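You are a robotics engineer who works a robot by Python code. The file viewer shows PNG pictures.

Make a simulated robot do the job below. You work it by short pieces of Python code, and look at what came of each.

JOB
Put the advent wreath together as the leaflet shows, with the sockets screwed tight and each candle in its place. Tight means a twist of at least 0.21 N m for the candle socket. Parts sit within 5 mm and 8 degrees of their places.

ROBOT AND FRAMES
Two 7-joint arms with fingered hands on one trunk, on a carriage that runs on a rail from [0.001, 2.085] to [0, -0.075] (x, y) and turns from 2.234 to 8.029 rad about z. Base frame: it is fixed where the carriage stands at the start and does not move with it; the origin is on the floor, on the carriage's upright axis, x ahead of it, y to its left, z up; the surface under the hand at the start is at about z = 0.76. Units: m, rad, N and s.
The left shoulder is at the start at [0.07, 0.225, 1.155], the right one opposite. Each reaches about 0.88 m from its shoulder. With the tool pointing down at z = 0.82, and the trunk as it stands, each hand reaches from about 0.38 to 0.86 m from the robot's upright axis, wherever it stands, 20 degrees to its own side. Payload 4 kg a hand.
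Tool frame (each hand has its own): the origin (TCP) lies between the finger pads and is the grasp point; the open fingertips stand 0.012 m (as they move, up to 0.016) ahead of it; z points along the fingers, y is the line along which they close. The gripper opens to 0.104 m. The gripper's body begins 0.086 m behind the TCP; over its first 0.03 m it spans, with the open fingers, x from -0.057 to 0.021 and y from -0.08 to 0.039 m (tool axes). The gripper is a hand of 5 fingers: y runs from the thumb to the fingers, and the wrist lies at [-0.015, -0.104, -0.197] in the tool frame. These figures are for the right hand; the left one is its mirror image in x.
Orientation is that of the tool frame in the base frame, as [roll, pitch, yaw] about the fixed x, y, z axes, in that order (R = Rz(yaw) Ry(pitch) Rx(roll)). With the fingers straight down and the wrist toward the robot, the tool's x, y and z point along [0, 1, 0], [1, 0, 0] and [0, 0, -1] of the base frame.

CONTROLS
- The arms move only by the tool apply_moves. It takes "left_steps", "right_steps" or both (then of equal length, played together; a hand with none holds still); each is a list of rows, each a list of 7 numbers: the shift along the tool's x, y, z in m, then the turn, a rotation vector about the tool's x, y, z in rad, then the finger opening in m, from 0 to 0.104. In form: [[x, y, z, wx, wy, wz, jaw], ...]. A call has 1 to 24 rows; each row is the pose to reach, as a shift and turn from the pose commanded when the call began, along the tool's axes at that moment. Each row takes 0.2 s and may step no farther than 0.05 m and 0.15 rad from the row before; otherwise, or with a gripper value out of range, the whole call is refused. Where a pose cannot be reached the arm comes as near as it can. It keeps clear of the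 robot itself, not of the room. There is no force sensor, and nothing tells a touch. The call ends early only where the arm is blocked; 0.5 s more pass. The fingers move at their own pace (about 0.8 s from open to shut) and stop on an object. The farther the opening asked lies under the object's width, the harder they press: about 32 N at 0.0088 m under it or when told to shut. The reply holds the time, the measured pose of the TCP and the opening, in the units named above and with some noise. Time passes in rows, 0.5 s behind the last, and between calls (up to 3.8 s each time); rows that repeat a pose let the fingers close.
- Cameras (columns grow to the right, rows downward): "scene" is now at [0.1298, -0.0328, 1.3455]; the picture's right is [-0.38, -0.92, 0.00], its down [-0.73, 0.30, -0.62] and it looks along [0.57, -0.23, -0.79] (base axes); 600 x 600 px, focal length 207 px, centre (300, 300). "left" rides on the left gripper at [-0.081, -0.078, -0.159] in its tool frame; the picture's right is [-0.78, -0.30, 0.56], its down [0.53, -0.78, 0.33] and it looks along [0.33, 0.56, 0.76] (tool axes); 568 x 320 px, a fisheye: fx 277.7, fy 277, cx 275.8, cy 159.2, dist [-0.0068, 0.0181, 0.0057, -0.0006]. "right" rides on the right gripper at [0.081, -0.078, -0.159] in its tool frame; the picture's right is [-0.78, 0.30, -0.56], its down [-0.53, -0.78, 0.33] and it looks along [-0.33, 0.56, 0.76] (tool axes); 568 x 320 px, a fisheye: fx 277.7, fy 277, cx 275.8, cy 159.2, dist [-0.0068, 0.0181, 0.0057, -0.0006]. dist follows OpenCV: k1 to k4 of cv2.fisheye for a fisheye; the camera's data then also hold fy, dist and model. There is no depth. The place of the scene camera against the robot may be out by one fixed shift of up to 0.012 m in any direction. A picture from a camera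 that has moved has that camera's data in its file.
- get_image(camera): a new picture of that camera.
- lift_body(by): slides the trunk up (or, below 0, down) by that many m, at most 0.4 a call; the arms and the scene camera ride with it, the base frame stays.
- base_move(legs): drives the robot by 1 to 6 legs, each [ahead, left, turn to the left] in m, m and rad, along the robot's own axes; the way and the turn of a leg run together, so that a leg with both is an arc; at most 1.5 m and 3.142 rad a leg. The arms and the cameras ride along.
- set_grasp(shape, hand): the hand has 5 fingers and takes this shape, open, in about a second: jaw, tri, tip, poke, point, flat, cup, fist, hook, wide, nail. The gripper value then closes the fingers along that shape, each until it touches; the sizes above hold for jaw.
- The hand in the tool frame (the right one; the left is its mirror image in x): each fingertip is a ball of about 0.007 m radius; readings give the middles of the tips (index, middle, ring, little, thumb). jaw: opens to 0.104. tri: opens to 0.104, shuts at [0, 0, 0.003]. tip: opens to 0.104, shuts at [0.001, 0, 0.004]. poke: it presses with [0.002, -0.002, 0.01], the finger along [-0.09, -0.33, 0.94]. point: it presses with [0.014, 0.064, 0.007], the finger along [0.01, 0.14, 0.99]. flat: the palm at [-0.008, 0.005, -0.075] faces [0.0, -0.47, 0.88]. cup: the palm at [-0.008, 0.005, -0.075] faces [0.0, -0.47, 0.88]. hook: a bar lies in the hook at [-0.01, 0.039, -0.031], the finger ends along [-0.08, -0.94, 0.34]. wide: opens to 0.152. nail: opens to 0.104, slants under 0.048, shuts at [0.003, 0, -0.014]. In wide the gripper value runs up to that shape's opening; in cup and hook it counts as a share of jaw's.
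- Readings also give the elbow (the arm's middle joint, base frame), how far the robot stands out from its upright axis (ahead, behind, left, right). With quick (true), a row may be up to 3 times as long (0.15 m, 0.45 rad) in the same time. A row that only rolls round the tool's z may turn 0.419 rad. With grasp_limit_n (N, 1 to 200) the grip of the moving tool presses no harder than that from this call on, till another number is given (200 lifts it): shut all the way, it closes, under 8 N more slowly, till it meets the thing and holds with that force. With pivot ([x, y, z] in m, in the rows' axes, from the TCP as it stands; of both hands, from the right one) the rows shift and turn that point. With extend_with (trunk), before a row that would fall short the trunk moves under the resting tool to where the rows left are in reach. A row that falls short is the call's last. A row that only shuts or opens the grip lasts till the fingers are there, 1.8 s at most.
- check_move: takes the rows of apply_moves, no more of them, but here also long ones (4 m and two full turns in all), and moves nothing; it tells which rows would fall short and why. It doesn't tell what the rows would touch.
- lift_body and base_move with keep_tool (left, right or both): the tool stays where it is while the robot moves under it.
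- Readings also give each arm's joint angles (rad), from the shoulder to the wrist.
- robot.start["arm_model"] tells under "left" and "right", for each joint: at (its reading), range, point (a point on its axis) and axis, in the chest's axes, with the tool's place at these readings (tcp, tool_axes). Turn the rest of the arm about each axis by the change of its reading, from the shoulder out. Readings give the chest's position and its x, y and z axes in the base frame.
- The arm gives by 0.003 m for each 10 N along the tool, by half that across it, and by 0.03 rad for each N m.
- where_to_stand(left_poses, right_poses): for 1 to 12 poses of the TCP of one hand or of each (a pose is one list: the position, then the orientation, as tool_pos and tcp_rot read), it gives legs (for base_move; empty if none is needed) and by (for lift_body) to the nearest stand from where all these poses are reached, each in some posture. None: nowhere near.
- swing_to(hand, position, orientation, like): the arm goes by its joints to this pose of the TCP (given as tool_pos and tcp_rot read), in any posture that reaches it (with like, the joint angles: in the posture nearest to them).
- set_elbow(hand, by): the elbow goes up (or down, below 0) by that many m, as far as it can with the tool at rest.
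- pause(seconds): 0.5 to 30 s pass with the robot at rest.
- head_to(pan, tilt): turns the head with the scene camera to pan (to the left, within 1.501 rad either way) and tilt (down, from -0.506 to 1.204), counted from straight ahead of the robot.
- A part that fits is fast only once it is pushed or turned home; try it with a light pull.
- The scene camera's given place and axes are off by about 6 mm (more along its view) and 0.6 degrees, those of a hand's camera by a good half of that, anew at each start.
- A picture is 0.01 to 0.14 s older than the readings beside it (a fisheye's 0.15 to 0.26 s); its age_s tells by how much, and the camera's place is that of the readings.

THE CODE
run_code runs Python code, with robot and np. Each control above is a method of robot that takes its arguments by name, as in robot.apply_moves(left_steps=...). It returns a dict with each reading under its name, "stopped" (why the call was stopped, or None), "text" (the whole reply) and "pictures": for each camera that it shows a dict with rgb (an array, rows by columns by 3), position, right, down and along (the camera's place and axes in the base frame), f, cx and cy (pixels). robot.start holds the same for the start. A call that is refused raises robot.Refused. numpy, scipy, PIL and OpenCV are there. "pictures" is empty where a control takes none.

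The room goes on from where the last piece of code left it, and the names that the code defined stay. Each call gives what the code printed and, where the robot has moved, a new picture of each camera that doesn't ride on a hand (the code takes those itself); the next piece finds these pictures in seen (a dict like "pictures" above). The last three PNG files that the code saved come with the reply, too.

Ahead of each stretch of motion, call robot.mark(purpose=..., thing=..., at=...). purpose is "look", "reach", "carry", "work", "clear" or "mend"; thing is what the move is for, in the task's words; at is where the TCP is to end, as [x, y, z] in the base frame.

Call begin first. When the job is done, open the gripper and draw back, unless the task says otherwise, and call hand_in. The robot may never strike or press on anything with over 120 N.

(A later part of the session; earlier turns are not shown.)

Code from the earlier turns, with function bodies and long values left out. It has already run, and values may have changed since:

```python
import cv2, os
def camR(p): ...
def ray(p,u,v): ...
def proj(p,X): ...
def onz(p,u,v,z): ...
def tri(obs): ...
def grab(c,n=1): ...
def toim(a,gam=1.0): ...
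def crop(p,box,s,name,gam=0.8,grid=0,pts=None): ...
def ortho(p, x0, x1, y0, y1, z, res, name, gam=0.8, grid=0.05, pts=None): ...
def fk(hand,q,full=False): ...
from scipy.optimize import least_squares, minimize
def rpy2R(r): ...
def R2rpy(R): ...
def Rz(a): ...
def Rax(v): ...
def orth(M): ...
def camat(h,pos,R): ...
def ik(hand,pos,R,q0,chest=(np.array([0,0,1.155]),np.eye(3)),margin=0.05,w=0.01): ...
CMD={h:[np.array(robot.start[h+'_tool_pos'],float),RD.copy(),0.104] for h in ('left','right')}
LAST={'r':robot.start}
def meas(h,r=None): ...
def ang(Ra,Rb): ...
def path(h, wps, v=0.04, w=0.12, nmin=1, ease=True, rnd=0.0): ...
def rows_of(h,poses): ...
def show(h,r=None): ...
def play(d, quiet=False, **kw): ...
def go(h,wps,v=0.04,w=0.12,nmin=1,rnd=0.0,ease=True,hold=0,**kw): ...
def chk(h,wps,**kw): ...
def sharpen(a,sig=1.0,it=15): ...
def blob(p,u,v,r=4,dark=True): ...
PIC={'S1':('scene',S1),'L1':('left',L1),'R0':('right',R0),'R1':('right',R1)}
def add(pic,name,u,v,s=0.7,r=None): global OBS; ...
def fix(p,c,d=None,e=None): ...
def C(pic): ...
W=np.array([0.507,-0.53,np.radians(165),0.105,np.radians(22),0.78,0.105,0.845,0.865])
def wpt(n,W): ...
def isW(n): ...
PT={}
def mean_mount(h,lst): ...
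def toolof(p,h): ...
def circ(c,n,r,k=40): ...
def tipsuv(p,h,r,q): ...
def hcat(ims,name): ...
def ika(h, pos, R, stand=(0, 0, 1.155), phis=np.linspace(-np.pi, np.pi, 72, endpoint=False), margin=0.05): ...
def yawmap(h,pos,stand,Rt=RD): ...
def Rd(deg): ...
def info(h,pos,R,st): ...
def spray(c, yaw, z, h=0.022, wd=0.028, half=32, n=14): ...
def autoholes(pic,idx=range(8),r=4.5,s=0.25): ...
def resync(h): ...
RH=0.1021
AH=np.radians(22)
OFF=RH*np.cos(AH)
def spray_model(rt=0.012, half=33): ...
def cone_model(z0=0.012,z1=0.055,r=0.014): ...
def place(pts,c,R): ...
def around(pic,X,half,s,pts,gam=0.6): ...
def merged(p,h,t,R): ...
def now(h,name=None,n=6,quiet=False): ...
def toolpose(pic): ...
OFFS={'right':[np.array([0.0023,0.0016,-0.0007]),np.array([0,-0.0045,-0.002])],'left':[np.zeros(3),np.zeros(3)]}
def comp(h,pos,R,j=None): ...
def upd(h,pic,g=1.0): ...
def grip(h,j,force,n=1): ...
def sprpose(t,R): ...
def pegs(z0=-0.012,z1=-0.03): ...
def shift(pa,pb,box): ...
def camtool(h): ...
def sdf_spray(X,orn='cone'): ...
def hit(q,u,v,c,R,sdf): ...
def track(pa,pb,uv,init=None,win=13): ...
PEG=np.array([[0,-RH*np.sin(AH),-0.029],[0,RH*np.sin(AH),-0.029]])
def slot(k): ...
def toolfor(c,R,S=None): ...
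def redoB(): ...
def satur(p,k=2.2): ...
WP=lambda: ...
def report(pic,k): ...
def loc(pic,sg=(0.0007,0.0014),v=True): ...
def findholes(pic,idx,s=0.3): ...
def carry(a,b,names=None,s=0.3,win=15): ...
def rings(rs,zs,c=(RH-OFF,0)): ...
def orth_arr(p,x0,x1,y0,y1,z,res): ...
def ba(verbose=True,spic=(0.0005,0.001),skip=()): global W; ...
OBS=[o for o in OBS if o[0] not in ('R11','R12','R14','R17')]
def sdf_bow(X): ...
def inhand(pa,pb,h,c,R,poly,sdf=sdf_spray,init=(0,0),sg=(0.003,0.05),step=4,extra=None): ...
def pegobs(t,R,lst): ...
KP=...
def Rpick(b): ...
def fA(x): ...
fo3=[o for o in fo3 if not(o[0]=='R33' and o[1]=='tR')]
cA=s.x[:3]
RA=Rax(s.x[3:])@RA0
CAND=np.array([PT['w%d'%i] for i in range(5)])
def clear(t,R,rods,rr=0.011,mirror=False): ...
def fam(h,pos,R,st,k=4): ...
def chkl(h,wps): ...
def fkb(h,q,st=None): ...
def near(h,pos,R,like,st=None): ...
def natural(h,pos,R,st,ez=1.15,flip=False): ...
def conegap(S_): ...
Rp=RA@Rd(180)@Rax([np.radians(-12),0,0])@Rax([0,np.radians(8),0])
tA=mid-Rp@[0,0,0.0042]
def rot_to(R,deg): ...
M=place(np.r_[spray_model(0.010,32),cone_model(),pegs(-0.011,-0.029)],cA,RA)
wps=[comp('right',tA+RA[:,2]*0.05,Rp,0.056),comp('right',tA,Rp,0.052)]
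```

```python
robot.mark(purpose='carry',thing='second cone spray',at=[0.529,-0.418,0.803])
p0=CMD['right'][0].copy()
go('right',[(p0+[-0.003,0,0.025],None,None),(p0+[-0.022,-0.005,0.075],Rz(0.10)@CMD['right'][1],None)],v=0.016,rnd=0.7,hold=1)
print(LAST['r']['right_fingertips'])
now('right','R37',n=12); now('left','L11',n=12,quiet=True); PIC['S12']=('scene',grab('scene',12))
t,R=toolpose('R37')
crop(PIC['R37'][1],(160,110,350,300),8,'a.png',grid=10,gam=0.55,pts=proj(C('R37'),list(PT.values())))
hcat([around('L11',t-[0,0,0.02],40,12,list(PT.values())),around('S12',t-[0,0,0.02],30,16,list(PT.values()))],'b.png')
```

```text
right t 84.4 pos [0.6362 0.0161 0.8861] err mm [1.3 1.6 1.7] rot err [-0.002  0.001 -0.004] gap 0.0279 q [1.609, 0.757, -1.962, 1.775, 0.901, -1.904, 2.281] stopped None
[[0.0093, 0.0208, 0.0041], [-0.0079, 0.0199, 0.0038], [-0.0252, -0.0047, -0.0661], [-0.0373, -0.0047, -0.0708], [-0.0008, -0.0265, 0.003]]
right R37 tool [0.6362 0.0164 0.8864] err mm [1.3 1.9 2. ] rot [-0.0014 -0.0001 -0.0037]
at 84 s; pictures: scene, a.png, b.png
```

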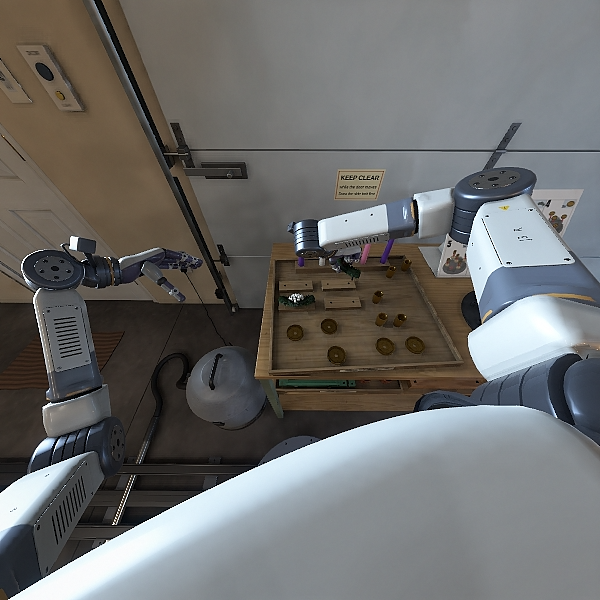

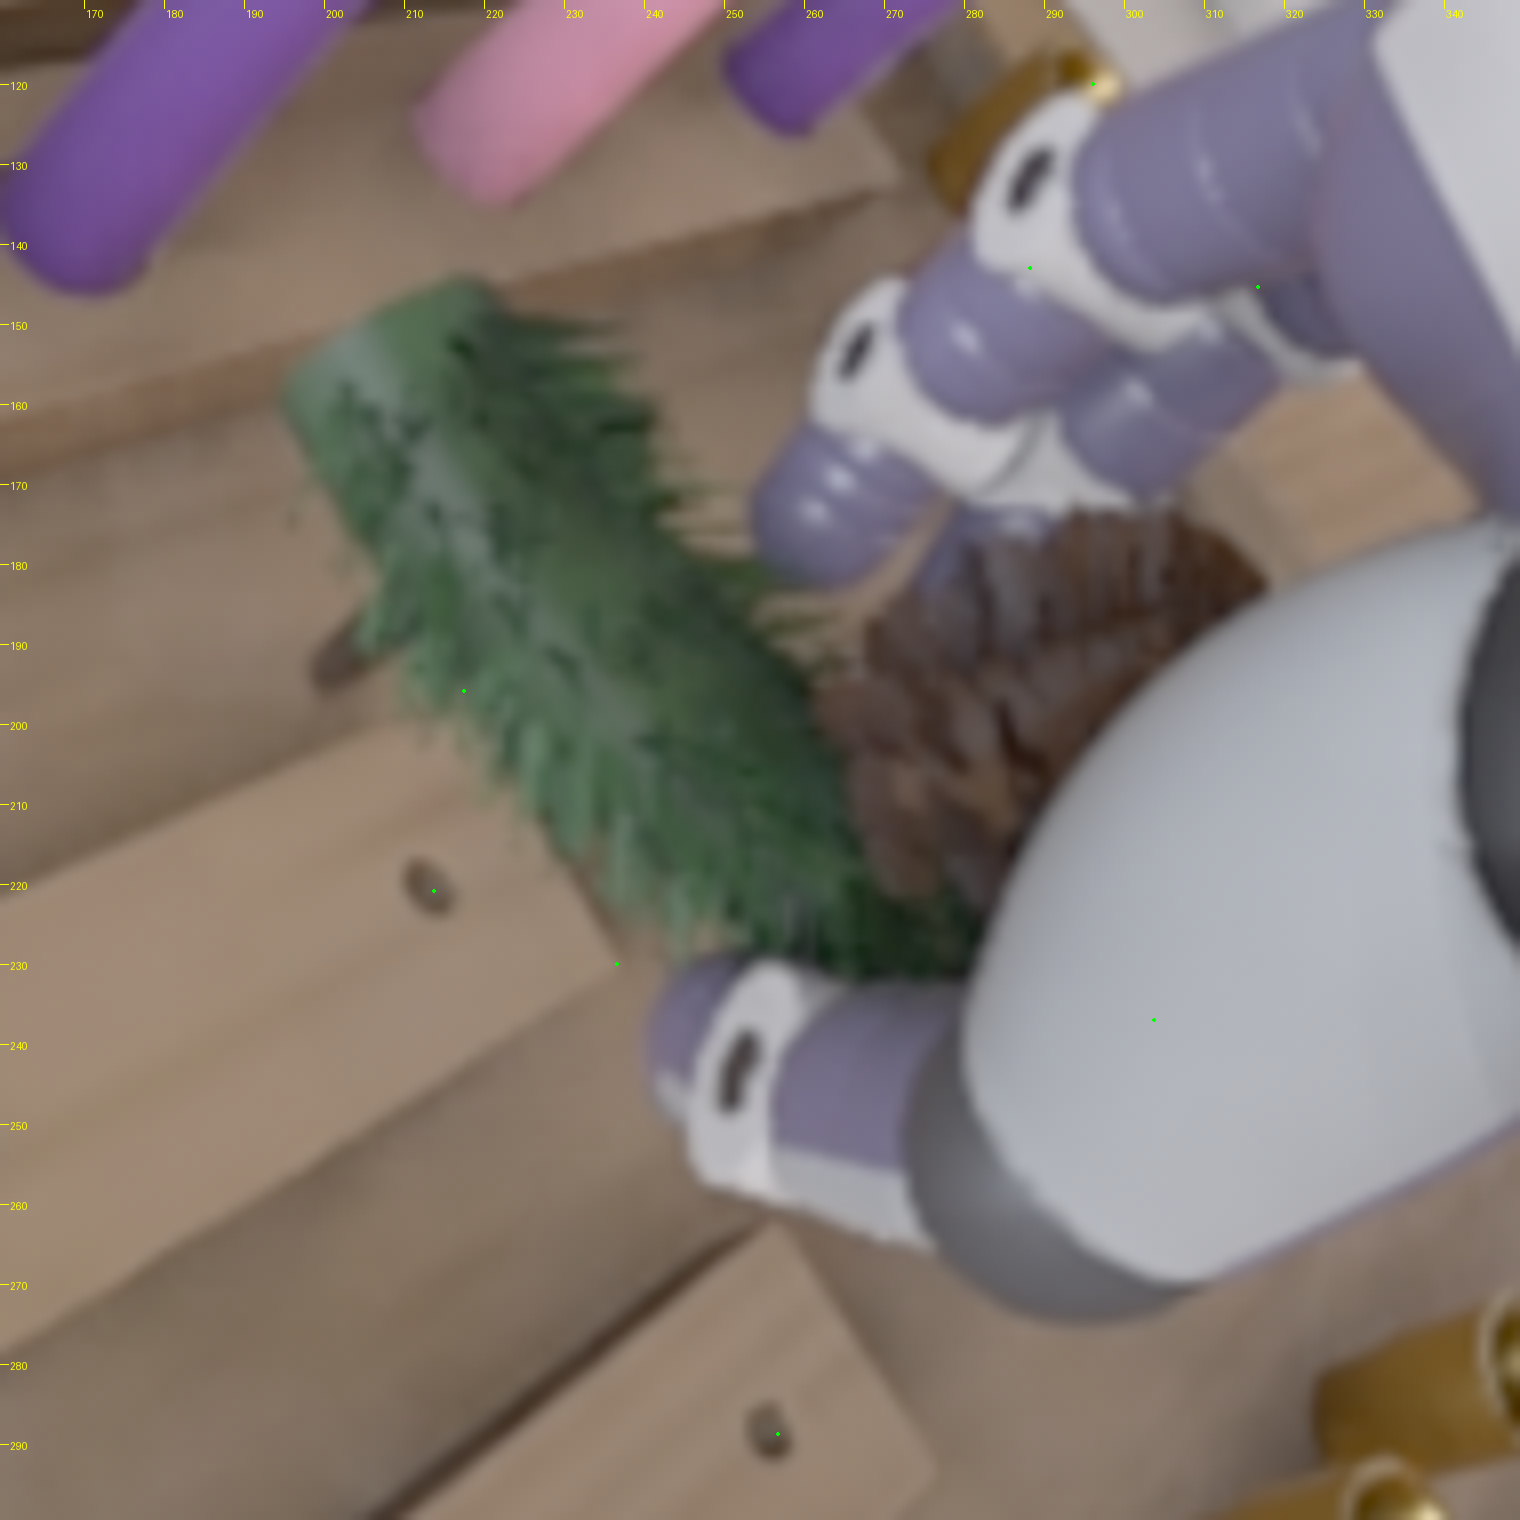

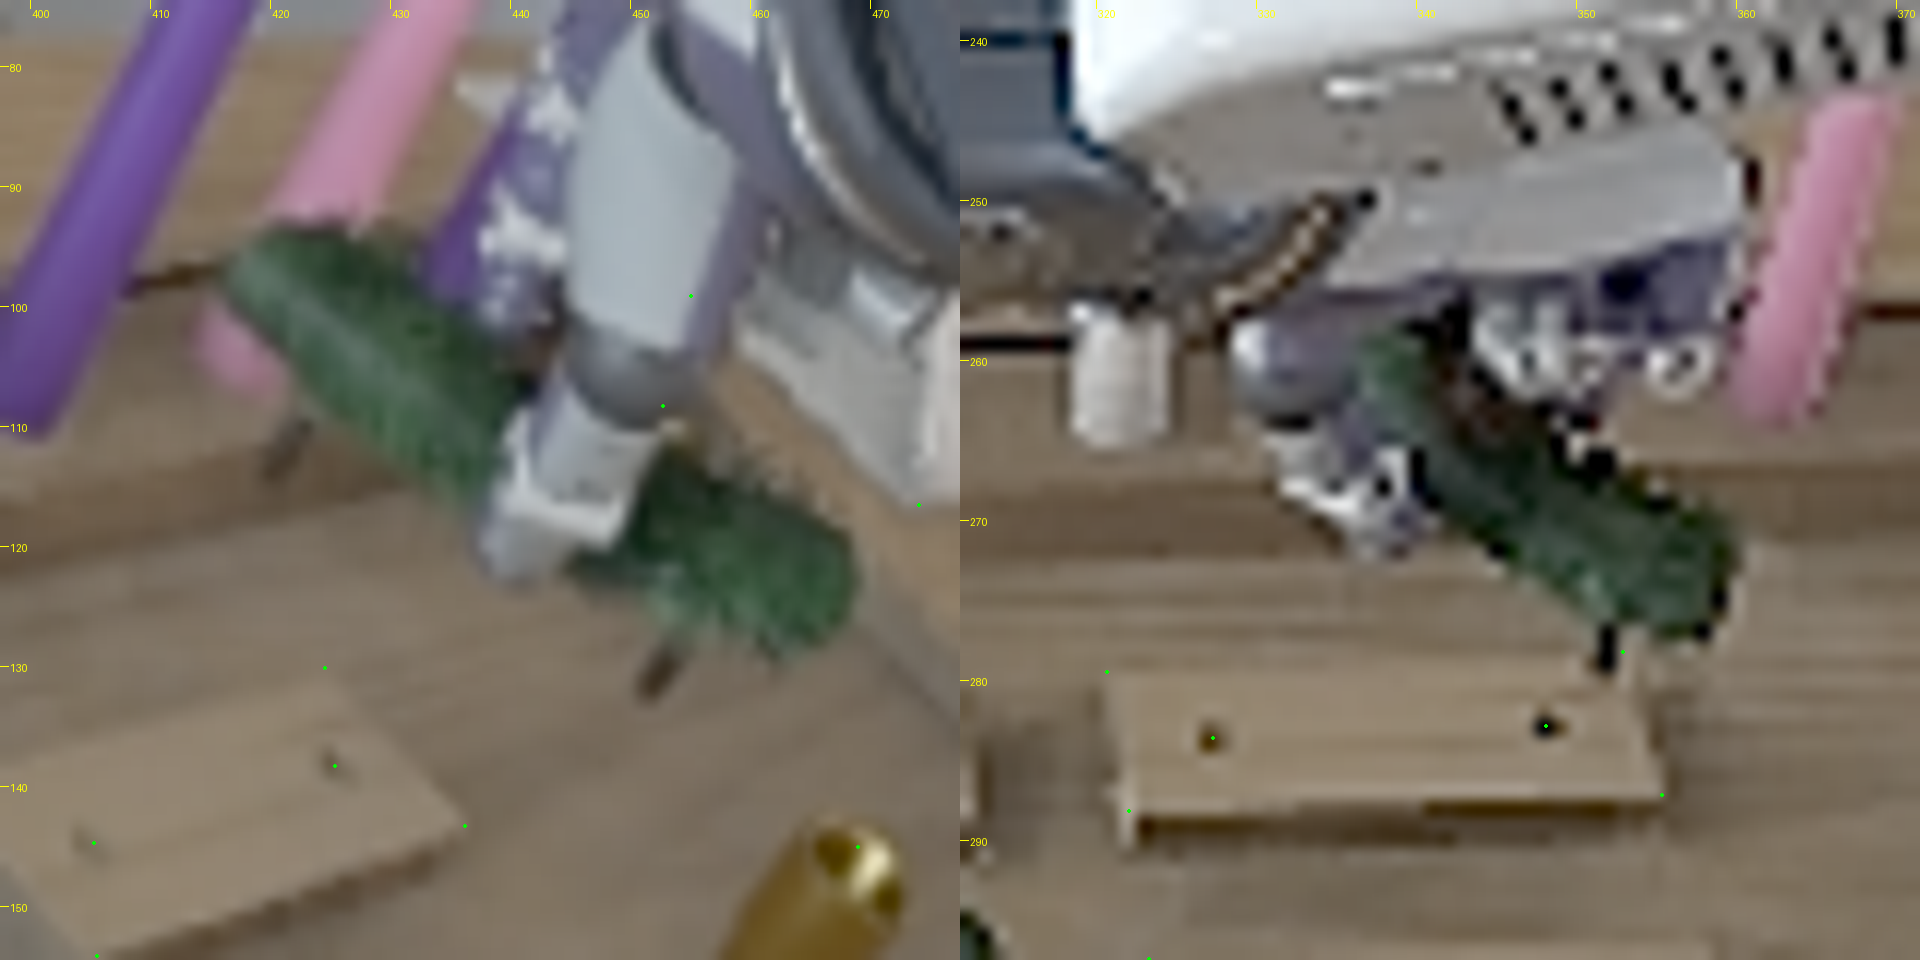

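```python
add('R37','bA1',213.2,220.3,0.3,r=5); add('R37','bB1',255.6,288.3,0.3,r=5); loc('R37')
add('L11','bA0',404.8,144.6,0.5); add('L11','bA1',425,138,0.5); loc('L11')
add('S12','bA0',327.1,283.6,0.4); add('S12','bA1',348.2,282.8,0.4); loc('S12')
t,R=toolpose('R37')
KP['mL']=np.array([0,-RH*np.sin(AH),-0.018]); KP['mR']=np.array([0,RH*np.sin(AH),-0.018])
fo4=[('R37','tL',200.8,193.3,0.6),('R37','eL',208.5,155,1.5),('R37','base',276,203,3),('R37','tip',320,187,4),
('L11','tL',420.2,113.5,0.5),('L11','tR',451.4,131.8,0.5),('L11','mL',423.2,109,0.7),('L11','mR',454.3,127.7,0.7),('L11','eL',420,97,1.2),('L11','eR',466,123,1.2),
('S12','tR',351.8,278.8,0.6),('S12','eR',358,273.5,1),('S12','eL',338.5,260.5,1)]
Rs0=toolpose('R35')[1].T@RA; c0=toolpose('R35')[1].T@(cA-toolpose('R35')[0])
def fA(x): return np.concatenate([(proj(C(k),t+R@(x[:3]+Rax(x[3:])@Rs0@KP[n]))-[u,v])/s for k,n,u,v,s in fo4])
s=least_squares(fA,np.r_[c0,0,0,0],x_scale=0.01,loss='soft_l1'); SPR={'c':s.x[:3],'R':Rax(s.x[3:])@Rs0}
print(SPR,np.degrees(s.x[3:]),s.fun.round(1),np.sqrt(np.diag(np.linalg.inv(s.jac.T@s.jac))))
print(place(PEG,SPR['c'],SPR['R']))
M=place(np.r_[spray_model(0.010,32),cone_model(),pegs(-0.011,-0.029)],*sprpose(t,R))
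hcat([crop(PIC['R37'][1],(180,120,340,260),6,None,grid=10,gam=0.55,pts=proj(C('R37'),M)),around('L11',t-[0,0,0.02],35,12,M)],'b.png')
tg,Rg=toolfor(*slot(0)); print(clear(tg,Rg,[wpt(n,W) for n in ('p0','p1','pc')],0.009))
for d1,d2,xm in [(45,25,0.62),(45,45,0.65),(40,15,0.62)]:
    chkl('right',[comp('right',(xm,-0.2,0.925),rot_to(Rg,d1)),comp('right',tg+[0.0,0.0,0.115],rot_to(Rg,d2)),comp('right',tg+[0,0,0.10],Rg),comp('right',tg,Rg)])
```

```text
R37 PD [ 0.7  0.   0.3  0.2  0.6 -0.6] res [[-0.0, 0.2], [0.2, -0.2]]
L11 PD [ 0.3  0.1 -0.1 -0.3  0.7  0.2] res [[0.2, -0.0], [0.1, 0.2]]
S12 PD [ 0.   0.   0.  -0.1  0.1  0. ] res [[0.2, -0.0], [-0.1, 0.0]]
{'c': array([-0.0032,  0.0011,  0.0098]), 'R': array([[ 0.0715, -0.9951, -0.0676],
       [-0.9573, -0.0875,  0.2755],
       [-0.28  ,  0.045 , -0.9589]])} [ 4.039  10.8699  5.127 ] [ 1.5  0.5 -0.2 -0.6 -0.1  1.2 -1.4 -0.8 -0.2 -0.3 -0.  -0.5 -1.2  0.3 -0.4 -0.2 -0.4 -0.3 -0.7  0.1 -0.3  1.2  1.   1.6 -2.  -4.2] [0.0007 0.0016 0.0015 0.045  0.0273 0.0267]
[[ 0.0368 -0.0036  0.0359]
 [-0.0393 -0.0103  0.0394]]
[(37, 12), (32, 15), (44, 13)]
every row is in reach
every row is in reach
every row is in reach
at 84 s; pictures: scene, b.png
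```

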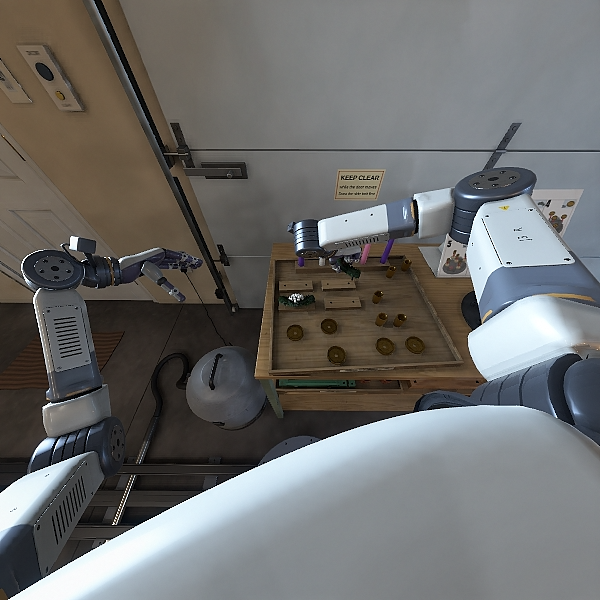

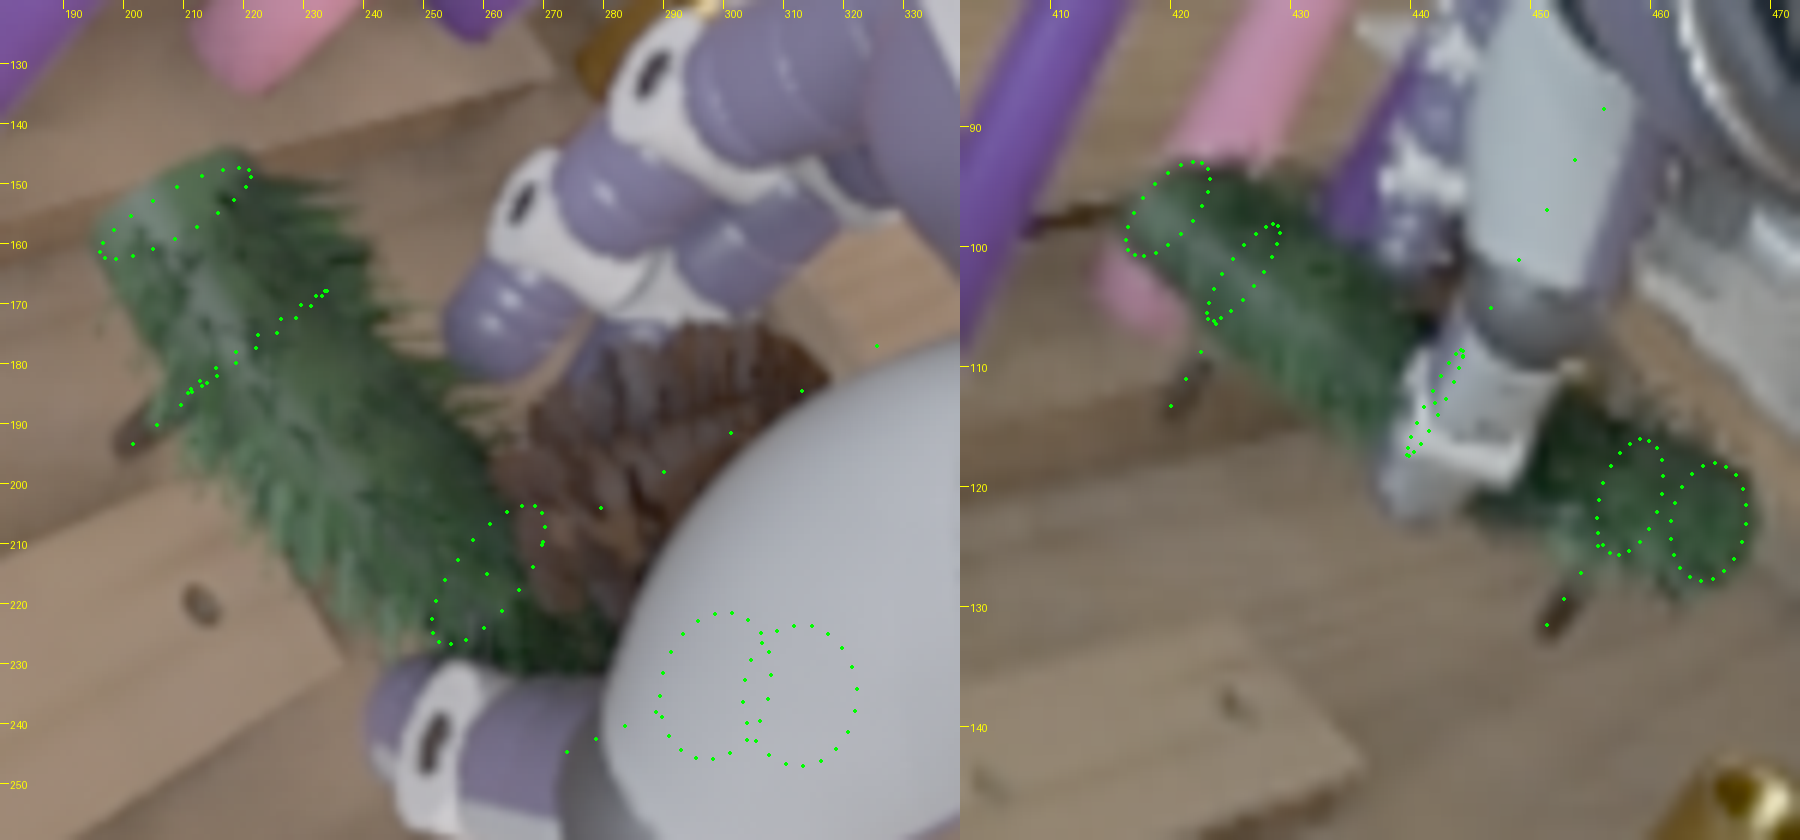

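```python
# rest pose refit with the two newer pictures
fo3b=fo3+[('R35','tL',207,190.3,0.7),('R34','tip',238,209,3),('R34','eL',172,190,1.5),('R35','eL',205.5,151,1.5),('R35','tip',305,169,3)]
RA0=RA.copy()
def fA(x): return np.concatenate([(proj(C(k),x[:3]+Rax(x[3:])@RA0@KP[n])-[u,v])/s for k,n,u,v,s in fo3b])
s=least_squares(fA,np.r_[cA,0,0,0],x_scale=0.01,loss='soft_l1'); cA2=s.x[:3]; RA2=Rax(s.x[3:])@RA0; print(cA2-cA,np.degrees(s.x[3:]),s.fun[-10:].round(1))
t35,R35_=toolpose('R35'); c0=R35_.T@(cA2-t35); Rs0=R35_.T@RA2
q=camtool('right'); m=np.zeros((320,568),np.uint8); cv2.fillPoly(m,[np.array([(200,156),(214,146),(236,160),(256,184),(270,184),(284,166),(304,164),(306,184),(284,204),(266,216),(240,204),(216,180)])],1)
uv=[];X=[]
for v in range(0,320,4):
    for u in range(0,568,4):
        if m[v,u]:
            x=hit(q,u,v,c0,Rs0,sdf_spray)
            if x is not None: uv.append((u,v));X.append(x)
uv=np.array(uv,float);X=np.array(X)
init=proj(q,place(X,SPR['c'],SPR['R']))
o,ok,er=track(PIC['R35'][1],PIC['R37'][1],uv,init,15)
def track2(pa,pb,uv,init,win=15):
    def g(p):
        I=np.asarray(p['rgb'],np.float32).mean(2); return I/(cv2.GaussianBlur(I,(0,0),3)+4)
    A,B=g(pa),g(pb); h=win//2; m=5; out=[]
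    for (u,v),(a,b) in zip(uv.astype(int),np.round(init).astype(int)):
        r=cv2.matchTemplate(B[b-h-m:b+h+m+1,a-h-m:a+h+m+1],A[v-h:v+h+1,u-h:u+h+1],cv2.TM_CCOEFF_NORMED); j,i=np.unravel_index(r.argmax(),r.shape)
        if not(0<i<2*m and 0<j<2*m): out.append((0,0,0)); continue
        dx=(r[j,i-1]-r[j,i+1])/(2*(r[j,i-1]-2*r[j,i]+r[j,i+1])); dy=(r[j-1,i]-r[j+1,i])/(2*(r[j-1,i]-2*r[j,i]+r[j+1,i]))
        out.append((a+i-m+dx,b+j-m+dy,r.max()))
    return np.array(out)
oo=track2(PIC['R35'][1],PIC['R37'][1],uv,init); ok=oo[:,2]>0.55; print(ok.sum(),len(ok))
fo5=[o_ for o_ in fo4 if not(o_[0]=='S12' and o_[1]=='eL')]
t,R=toolpose('R37')
def contact(c,Rs):
    m_=c+Rs@[RH-OFF,0,0]; up=Rs[:,2]; m_=m_+up*(0.0035-m_[2])/up[2]; lg=Rs[:,1]; m_=m_-lg*m_[0]/lg[0]
    return np.array([(m_[1]+0.003)/0.0007])
for use in (0,1):
    def fA(x):
        c=x[:3];Rs=Rax(x[3:])@Rs0
        r=[(proj(C(k),t+R@(c+Rs@KP[n]))-[u,v])/s for k,n,u,v,s in fo5]+[contact(c,Rs)]
        if use: r.append(((proj(q,place(X[ok],c,Rs))-oo[ok,:2])/2.0).ravel())
        return np.concatenate(r)
    s=least_squares(fA,np.r_[c0,0,0,0],x_scale=0.01,loss='soft_l1'); c=s.x[:3];Rs=Rax(s.x[3:])@Rs0
    print(c,Rs[:,2],s.fun[:25].round(1),np.sqrt(np.diag(np.linalg.inv(s.jac.T@s.jac))),np.std(s.fun[25:])*2 if use else ''); print(place(PEG,c,Rs))
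SPR={'c':c,'R':Rs}
```

```text
[ 0.0004 -0.0004 -0.0001] [-0.4059 -0.7135 -0.5344] [ 0.5  0.3 -0.  -0.1 -0.7 -0.5 -0.6  0.7 -0.  -0.1]
74 213
[-0.0034  0.0021  0.0105] [-0.0764  0.2964 -0.952 ] [ 1.4  0.5 -0.1 -0.7  0.1  0.8 -1.2 -1.2 -0.2 -0.3 -0.3 -0.6 -1.2  0.3 -0.6 -0.3 -0.3 -0.3 -0.9 -0.   0.1  1.2  1.4  1.5 -0.3] [0.0006 0.0006 0.0009 0.0359 0.0271 0.0272] 
[[ 0.0369 -0.0036  0.036 ]
 [-0.0393 -0.0094  0.0403]]
[-0.0031  0.001   0.0106] [-0.0547  0.2393 -0.9694] [ 1.4  0.2 -0.8 -0.  -0.6  1.5 -2.  -0.2 -0.3  0.3  0.  -0.8 -1.4  0.8 -0.5 -0.2 -0.6  0.1 -0.7 -0.1  0.3  1.2  1.1  1.5 -2.4] [0.0004 0.0007 0.0011 0.0127 0.0118 0.0122] 0.8381454239343612
[[ 0.0366 -0.0029  0.0374]
 [-0.0396 -0.009   0.0402]]
at 84 s; pictures: none, as the robot has not moved
```

```python
def frompegs(pL,pR,up):
    y=(pR-pL)/np.linalg.norm(pR-pL); z=np.array(up,float); z=z-y*(z@y); z/=np.linalg.norm(z); Rs=np.stack([np.cross(y,z),y,z],1)
    return {'c':(pL+pR)/2+0.029*z,'R':Rs}
SPR=frompegs(np.array([0.0371,-0.0032,0.0368]),np.array([-0.0391,-0.0091,0.0402]),[-0.06,0.265,-0.96])
tg,Rg=toolfor(*slot(0)); print(tg)
OFFS['right']=[np.array([0.0005,0.002,0.001]),np.array([-0.001,-0.002,-0.003])]
wps=[comp('right',(0.63,-0.03,0.92),rot_to(Rg,47)),comp('right',(0.615,-0.22,0.925),rot_to(Rg,40)),comp('right',tg+[0.0,0.0,0.112],rot_to(Rg,12)),comp('right',tg+[0,0,0.085],Rg),comp('right',tg+[0,0,0.032],Rg)]
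ps=path('right',wps,rnd=0.8); print('clear',min(min(c[0] for c in clear(p_,R_,CAND)) for p_,R_,j in ps),len(ps))
r=chk('right',wps,rnd=0.8)
if 'every row' in r['text']:
    go('right',wps,rnd=0.8,hold=1)
    now('right','R38',n=10); PIC['S13']=('scene',grab('scene',12))
    t,R=toolpose('R38'); M=place(pegs(-0.011,-0.029),*sprpose(t,R))
    crop(PIC['R38'][1],(120,0,440,290),5,'a.png',grid=20,gam=0.55,pts=proj(C('R38'),np.r_[WP(),M]))
    hcat([around('S13',slot(0)[0],45,12,np.r_[WP(),M])],'b.png')
```

```text
[ 0.5311 -0.4217  0.8081]
clear 61 17
every row is in reach
right fingertips at the last pose, as now bent (base frame): [[0.536, -0.444, 0.842], [0.52, -0.44, 0.843], [0.515, -0.396, 0.905], [0.503, -0.393, 0.91], [0.534, -0.398, 0.831]]
right t 88.2 pos [ 0.5306 -0.4207  0.8396] err mm [-0.   3.   0.5] rot err [-0.002  0.002 -0.002] gap 0.0271 q [1.689, 1.604, -2.147, 1.602, 0.834, -1.71, 2.22] stopped None
right R38 tool [ 0.5303 -0.4212  0.8397] err mm [-0.3  2.6  0.6] rot [-0.0009  0.0016 -0.0013]
at 88 s; pictures: scene, a.png, b.png
```

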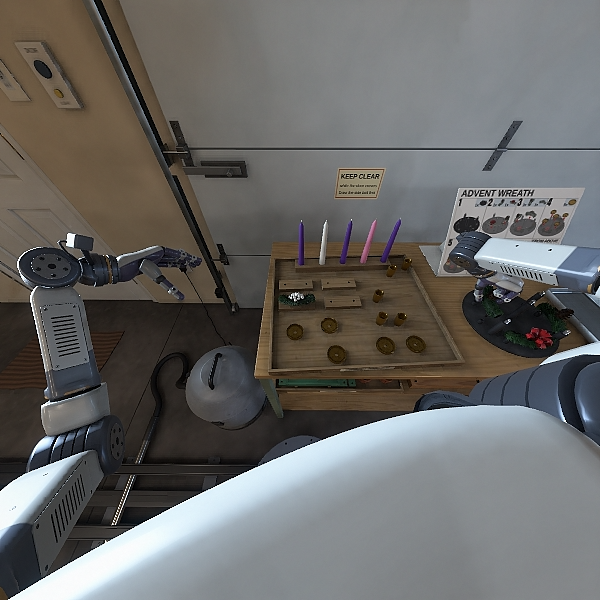

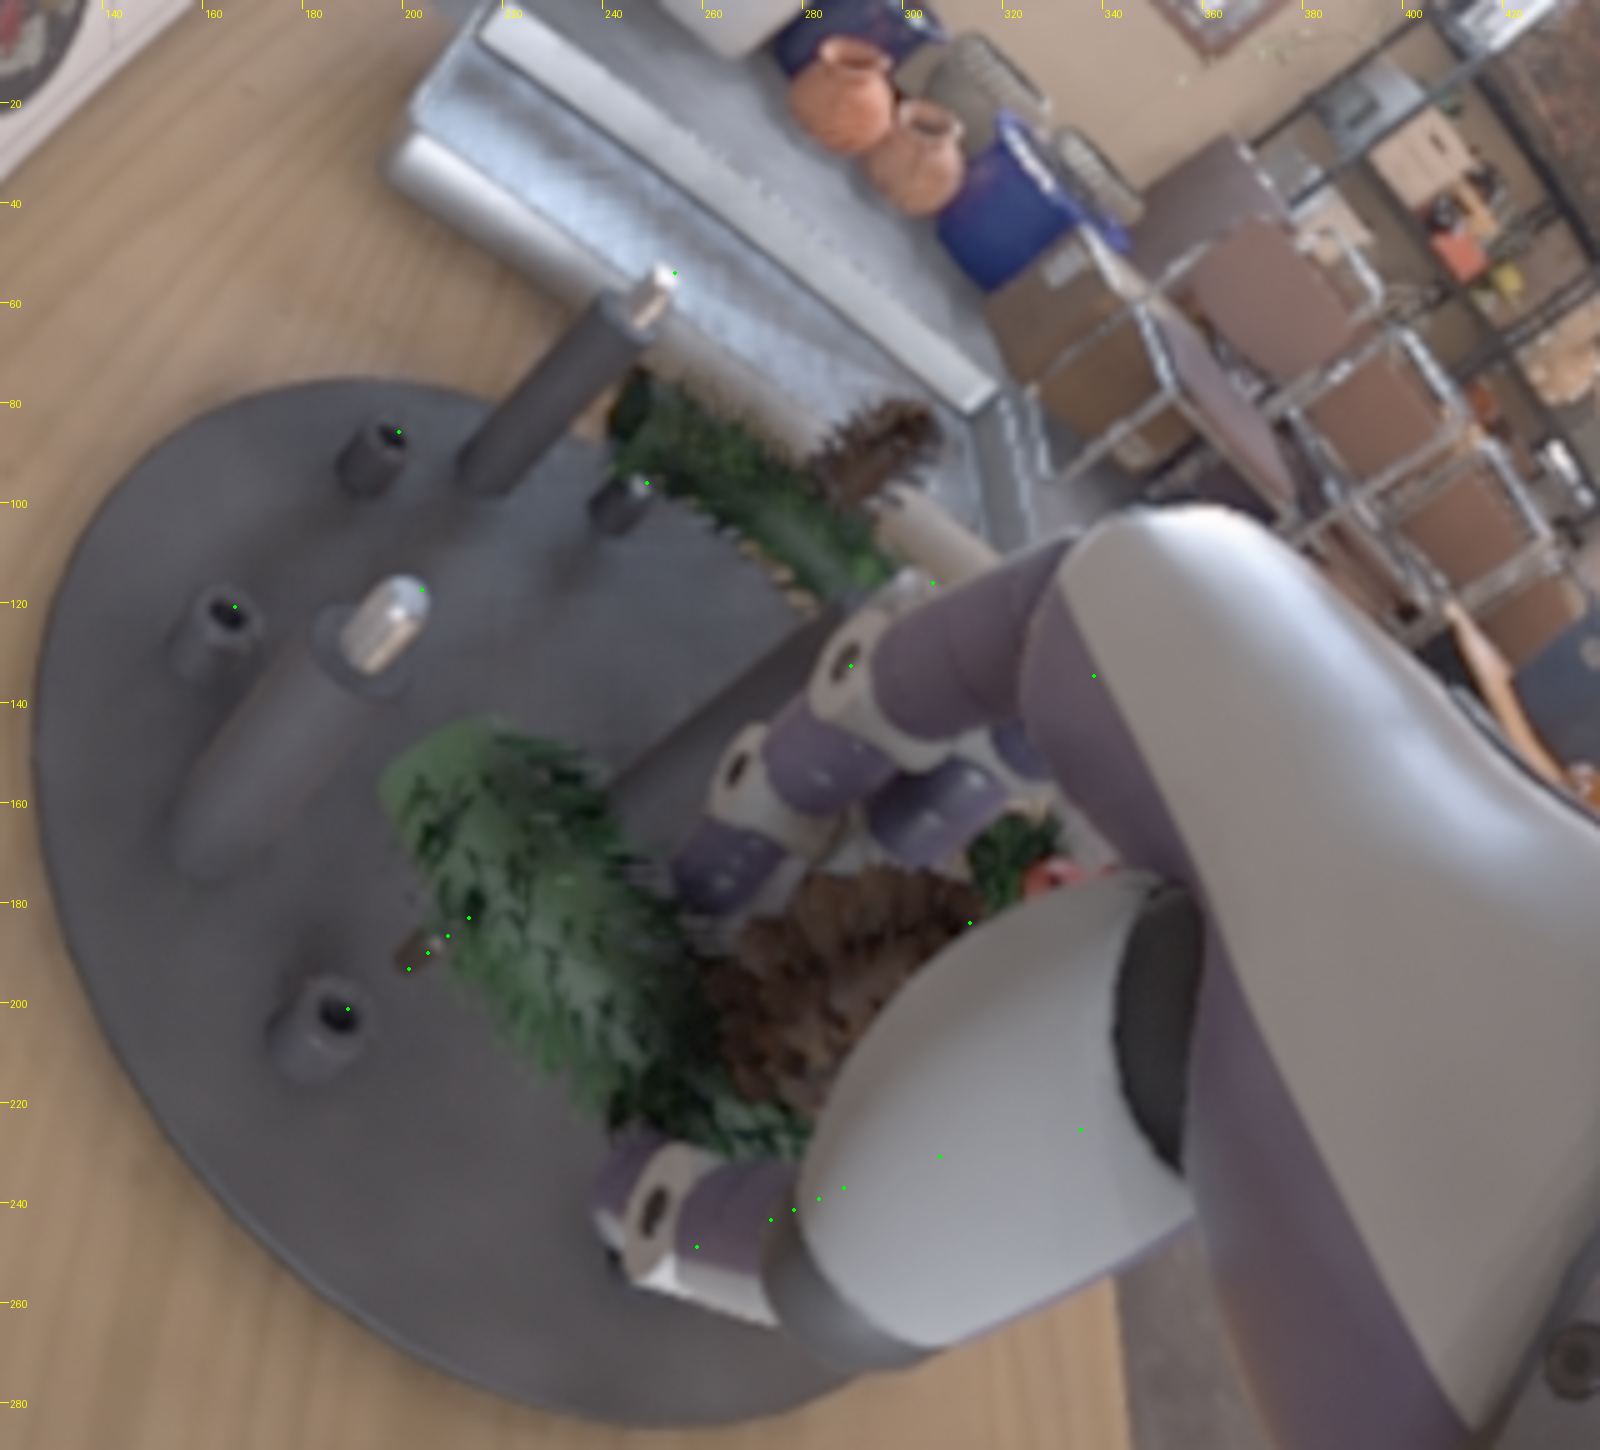

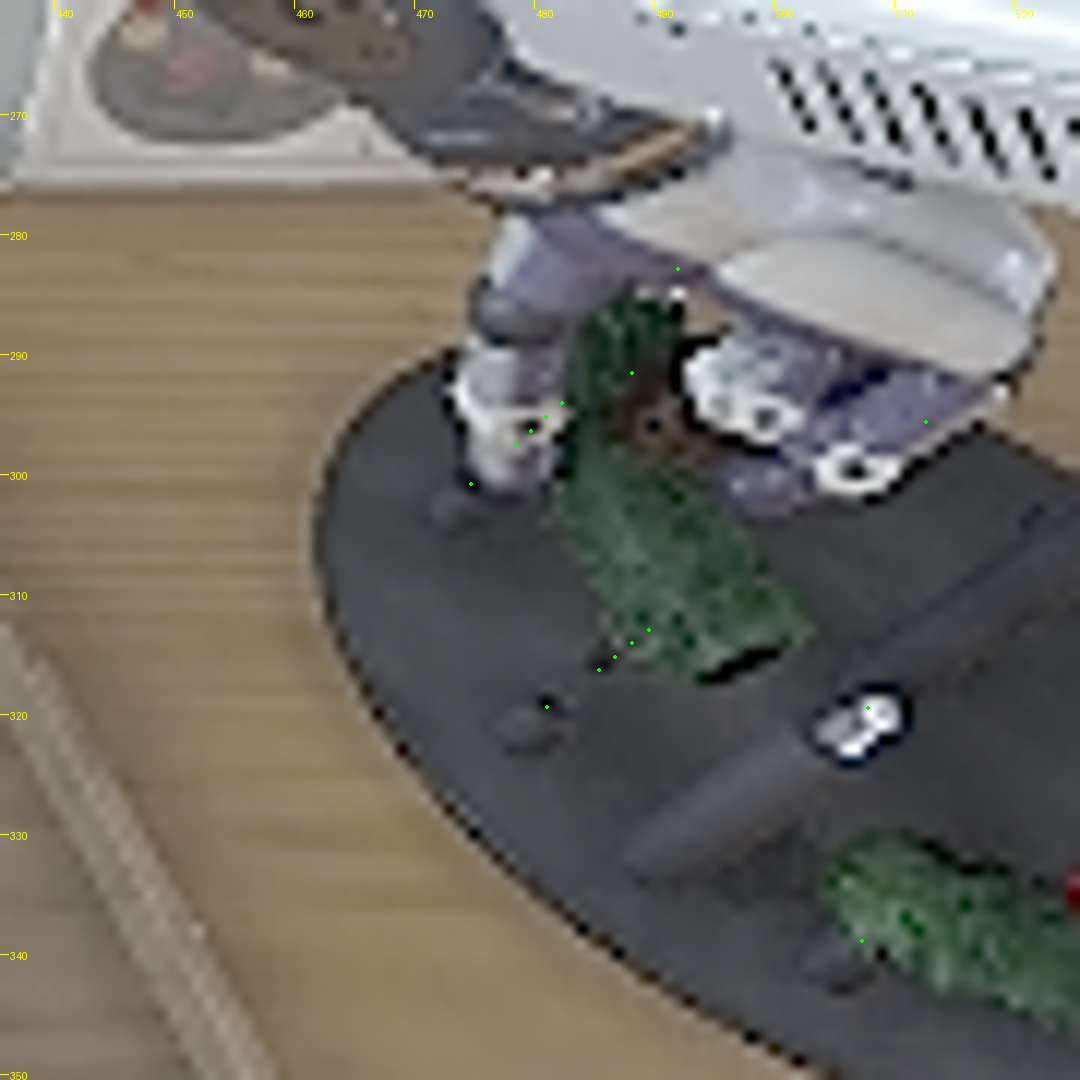

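```python
add('R38','h0',187.2,202.5,0.5); add('R38','h7',165,122,0.7); add('R38','h6',197.5,86.7,0.7); add('R38','p0',201,117.5,0.7); add('R38','p3',253,53.5,0.7)
loc('R38'); report('R38',0)
from PIL import Image
Image.fromarray(PIC['R38'][1]['rgb'].astype(np.uint8)).resize((1136,640),Image.LANCZOS).save('a.png')
```

```text
R38 PD [ 1.3 -0.4  0.6  0.3  0.9  0.6] res [[0.0, -0.4], [-0.2, -0.5], [0.3, -0.4], [0.7, 0.6], [0.0, 0.9]]
peg - hole (mm) [[-2.2, -0.2, 19.8], [-2.0, -0.3, 20.1]] tilt [0.0039 0.0008 1.    ]
at 88 s; pictures: a.png
```

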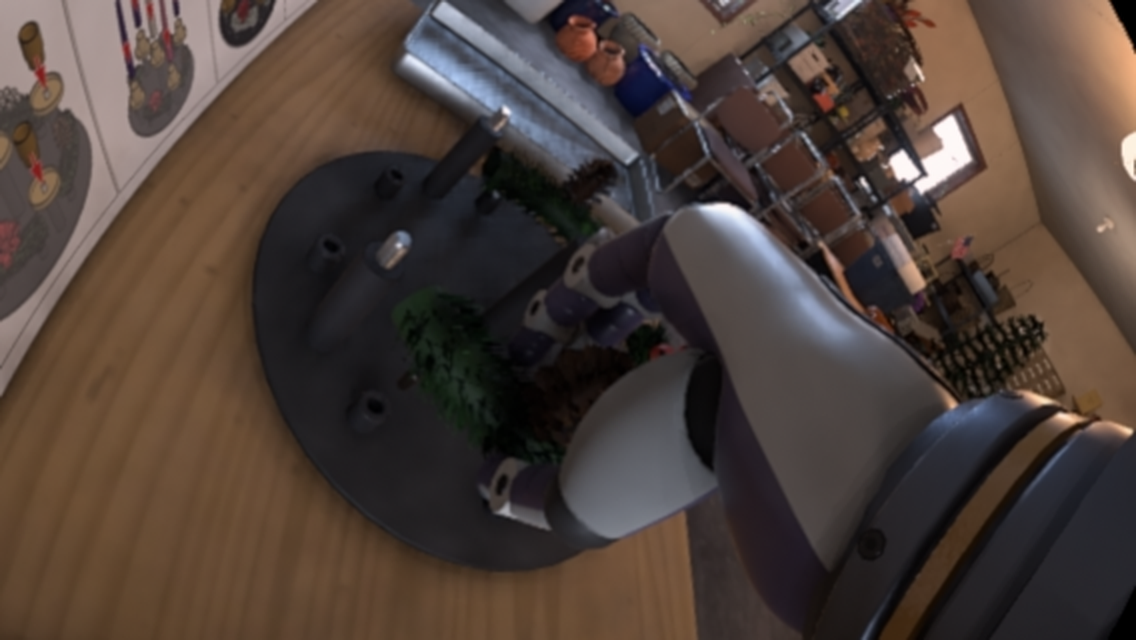

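```python
t,R=toolpose('R38'); c,Rs=sprpose(t,R); pg=place(PEG,c,Rs)
print(pg, proj(C('R38'),pg), proj(C('S13'),pg), SPR)
hs=np.array([wpt('h0',W),wpt('h1',W)]); print(hs,proj(C('S13'),hs))
print([o for o in OBS if o[0]=='S12'])
hcat([around('R38',pg[0],25,10,np.r_[pg,hs],gam=0.5),around('S13',pg[1],25,10,np.r_[pg,hs],gam=0.5)],'a.png')
```

```text
[[ 0.562  -0.4347  0.8018]
 [ 0.4877 -0.4166  0.8021]] [[201.2227 193.2309]
 [273.6861 243.5664]] [[479.1517 297.6816]
 [486.0616 316.4643]] {'c': array([-0.0028,  0.0015,  0.0106]), 'R': array([[ 0.0624, -0.996 , -0.0635],
       [-0.9611, -0.0771,  0.2654],
       [-0.2692,  0.0444, -0.9621]])}
[[ 0.5642 -0.4345  0.782 ]
 [ 0.4897 -0.4162  0.782 ]] [[474.7525 300.8203]
 [481.1016 319.4256]]
[('S12', 'bA0', 327.1, 283.6, 0.4), ('S12', 'bA1', 348.2, 282.8, 0.4)]
at 88 s; pictures: a.png
```

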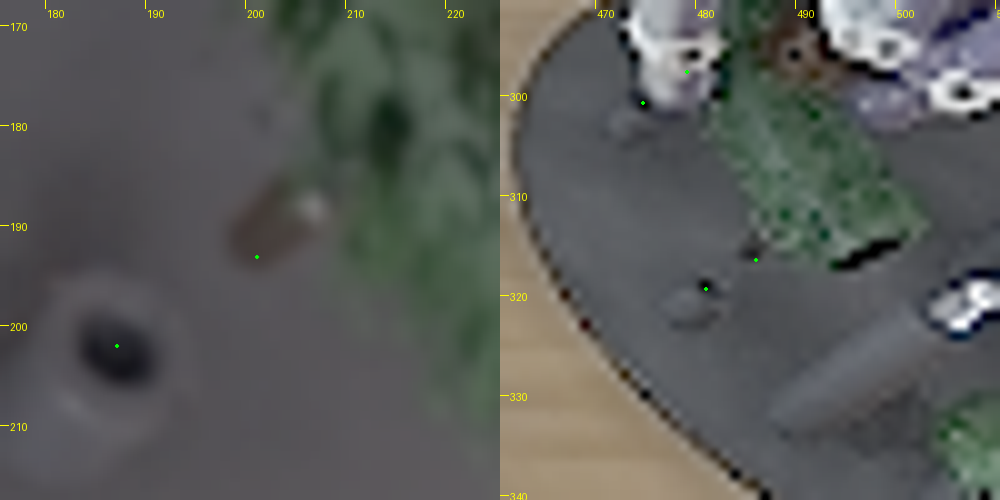

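```python
q=C('R38'); d=ray(q,200.8,192.0); d=d[1] if isinstance(d,tuple) else d
print(d)
X=q['position']+d*((pg[0]-q['position'])@d); print('shift',(X-pg[0])*1000)
pg2=pg.copy(); pg2[0]=X
S=frompegs(pg2[0],pg2[1],Rs[:,2]); print(place(PEG,S['c'],S['R'])-pg2)
SPR={'c':R.T@(S['c']-t),'R':R.T@S['R']}
report('R38',0); upd('right','R38'); tg,Rg=toolfor(*slot(0)); print(tg)
```

```text
[-0.3348 -0.5414 -0.7712]
shift [ 0.6483 -0.7229  0.2261]
[[-0.0004  0.0001  0.    ]
 [ 0.0004 -0.0001 -0.    ]]
peg - hole (mm) [[-1.9, -0.8, 20.0], [-1.6, -0.4, 20.1]] tilt [0.001  0.0015 1.    ]
offs [-1.5  1.8  1.4] [-0.0018  0.0019 -0.0018]
[ 0.5309 -0.4214  0.808 ]
at 88 s; pictures: none, as the robot has not moved
```

```python
J=CMD['right'][2]; print(J)
go('right',[comp('right',tg+[0,0,0.0155],Rg,J)],v=0.012,hold=1)
now('right','R39'); carry('R38','R39'); findholes('R39',[0]); loc('R39'); report('R39',0)
PIC['S14']=('scene',grab('scene',12))
t,R=toolpose('R39'); c,Rs=sprpose(t,R); pg=place(PEG,c,Rs)
hcat([around('R39',pg[0],25,10,np.r_[pg,hs],gam=0.5),around('S14',pg[1],25,10,np.r_[pg,hs],gam=0.5)],'a.png')
```

```text
0.0
right t 89.0 pos [ 0.5332 -0.4227  0.823 ] err mm [0.8 0.4 0.9] rot err [-0.003  0.003 -0.007] gap 0.0274 q [1.653, 1.571, -2.171, 1.571, 0.857, -1.66, 2.258] stopped None
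right R39 tool [ 0.5328 -0.422   0.8229] err mm [0.4 1.1 0.8] rot [-0.0012  0.002  -0.0056]
R39 PD [ 1.1 -0.1  1.6 -0.1  0.9  1.2] res [[-0.3, -0.2], [0.6, -0.1], [0.7, 1.2], [0.0, 0.7], [-0.2, -0.4]]
peg - hole (mm) [[0.1, -1.9, 2.4], [0.3, -1.6, 2.4]] tilt [0.     0.0003 1.    ]
at 89 s; pictures: scene, a.png
```

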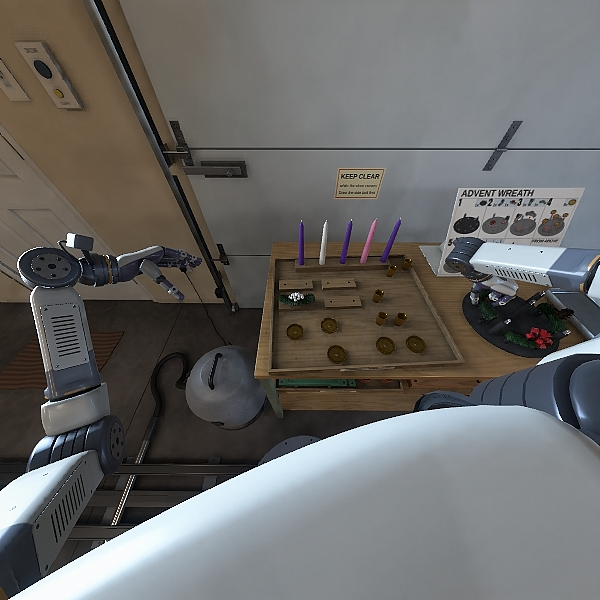

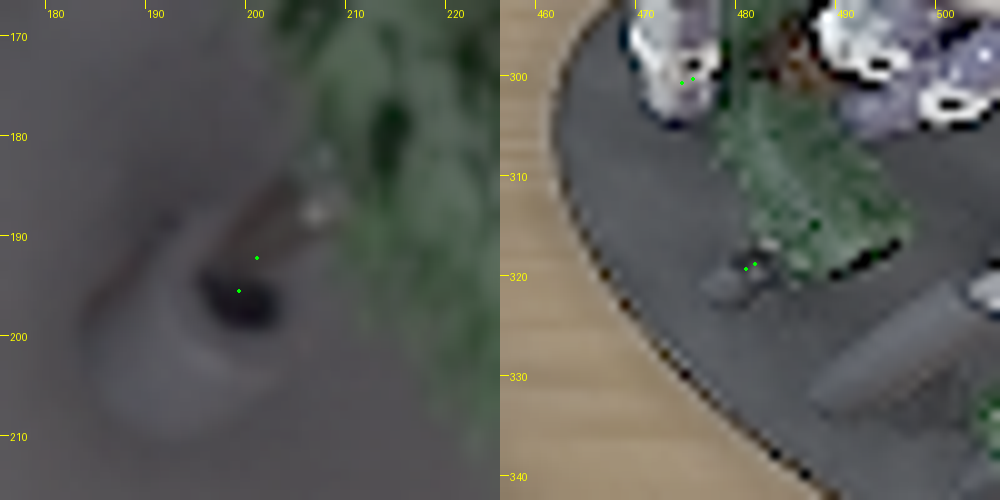

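```python
upd('right','R39',g=0.85)
go('right',[comp('right',tg+[0,0,0.0145],Rg,J),comp('right',tg+[0,0,0.006],Rg,J)],v=0.005,hold=1)
now('right','R40'); carry('R39','R40',names=['h7','h6','p0','p3']); loc('R40'); report('R40',0)
t,R=toolpose('R40'); c,Rs=sprpose(t,R); pg=place(PEG,c,Rs)
PIC['S14']=('scene',grab('scene',12))
hcat([around('R40',pg[0],25,10,np.r_[pg,hs],gam=0.5),around('S14',pg[1],25,10,np.r_[pg,hs],gam=0.5)],'a.png')
```

```text
offs [-1.3  0.3  0.9] [-0.0021  0.0019 -0.0061]
right t 89.9 pos [ 0.5327 -0.4201  0.8219] err mm [0.5 1.5 8.8] rot err [-0.01  -0.002 -0.004] gap 0.0279 q [1.641, 1.56, -2.176, 1.569, 0.853, -1.651, 2.272] stopped None
right R40 tool [ 0.5328 -0.4198  0.822 ] err mm [0.7 1.9 8.9] rot [-0.01   -0.0021 -0.0035]
R40 PD [ 0.   1.9  0.7 -0.9 -0.1  0.4] res [[-0.1, -0.6], [0.3, -0.3], [0.1, 0.6], [-0.2, 0.5]]
peg - hole (mm) [[0.8, 2.5, 0.4], [1.0, 2.3, -0.1]] tilt [-0.0044  0.0075  1.    ]
at 90 s; pictures: scene, a.png
```

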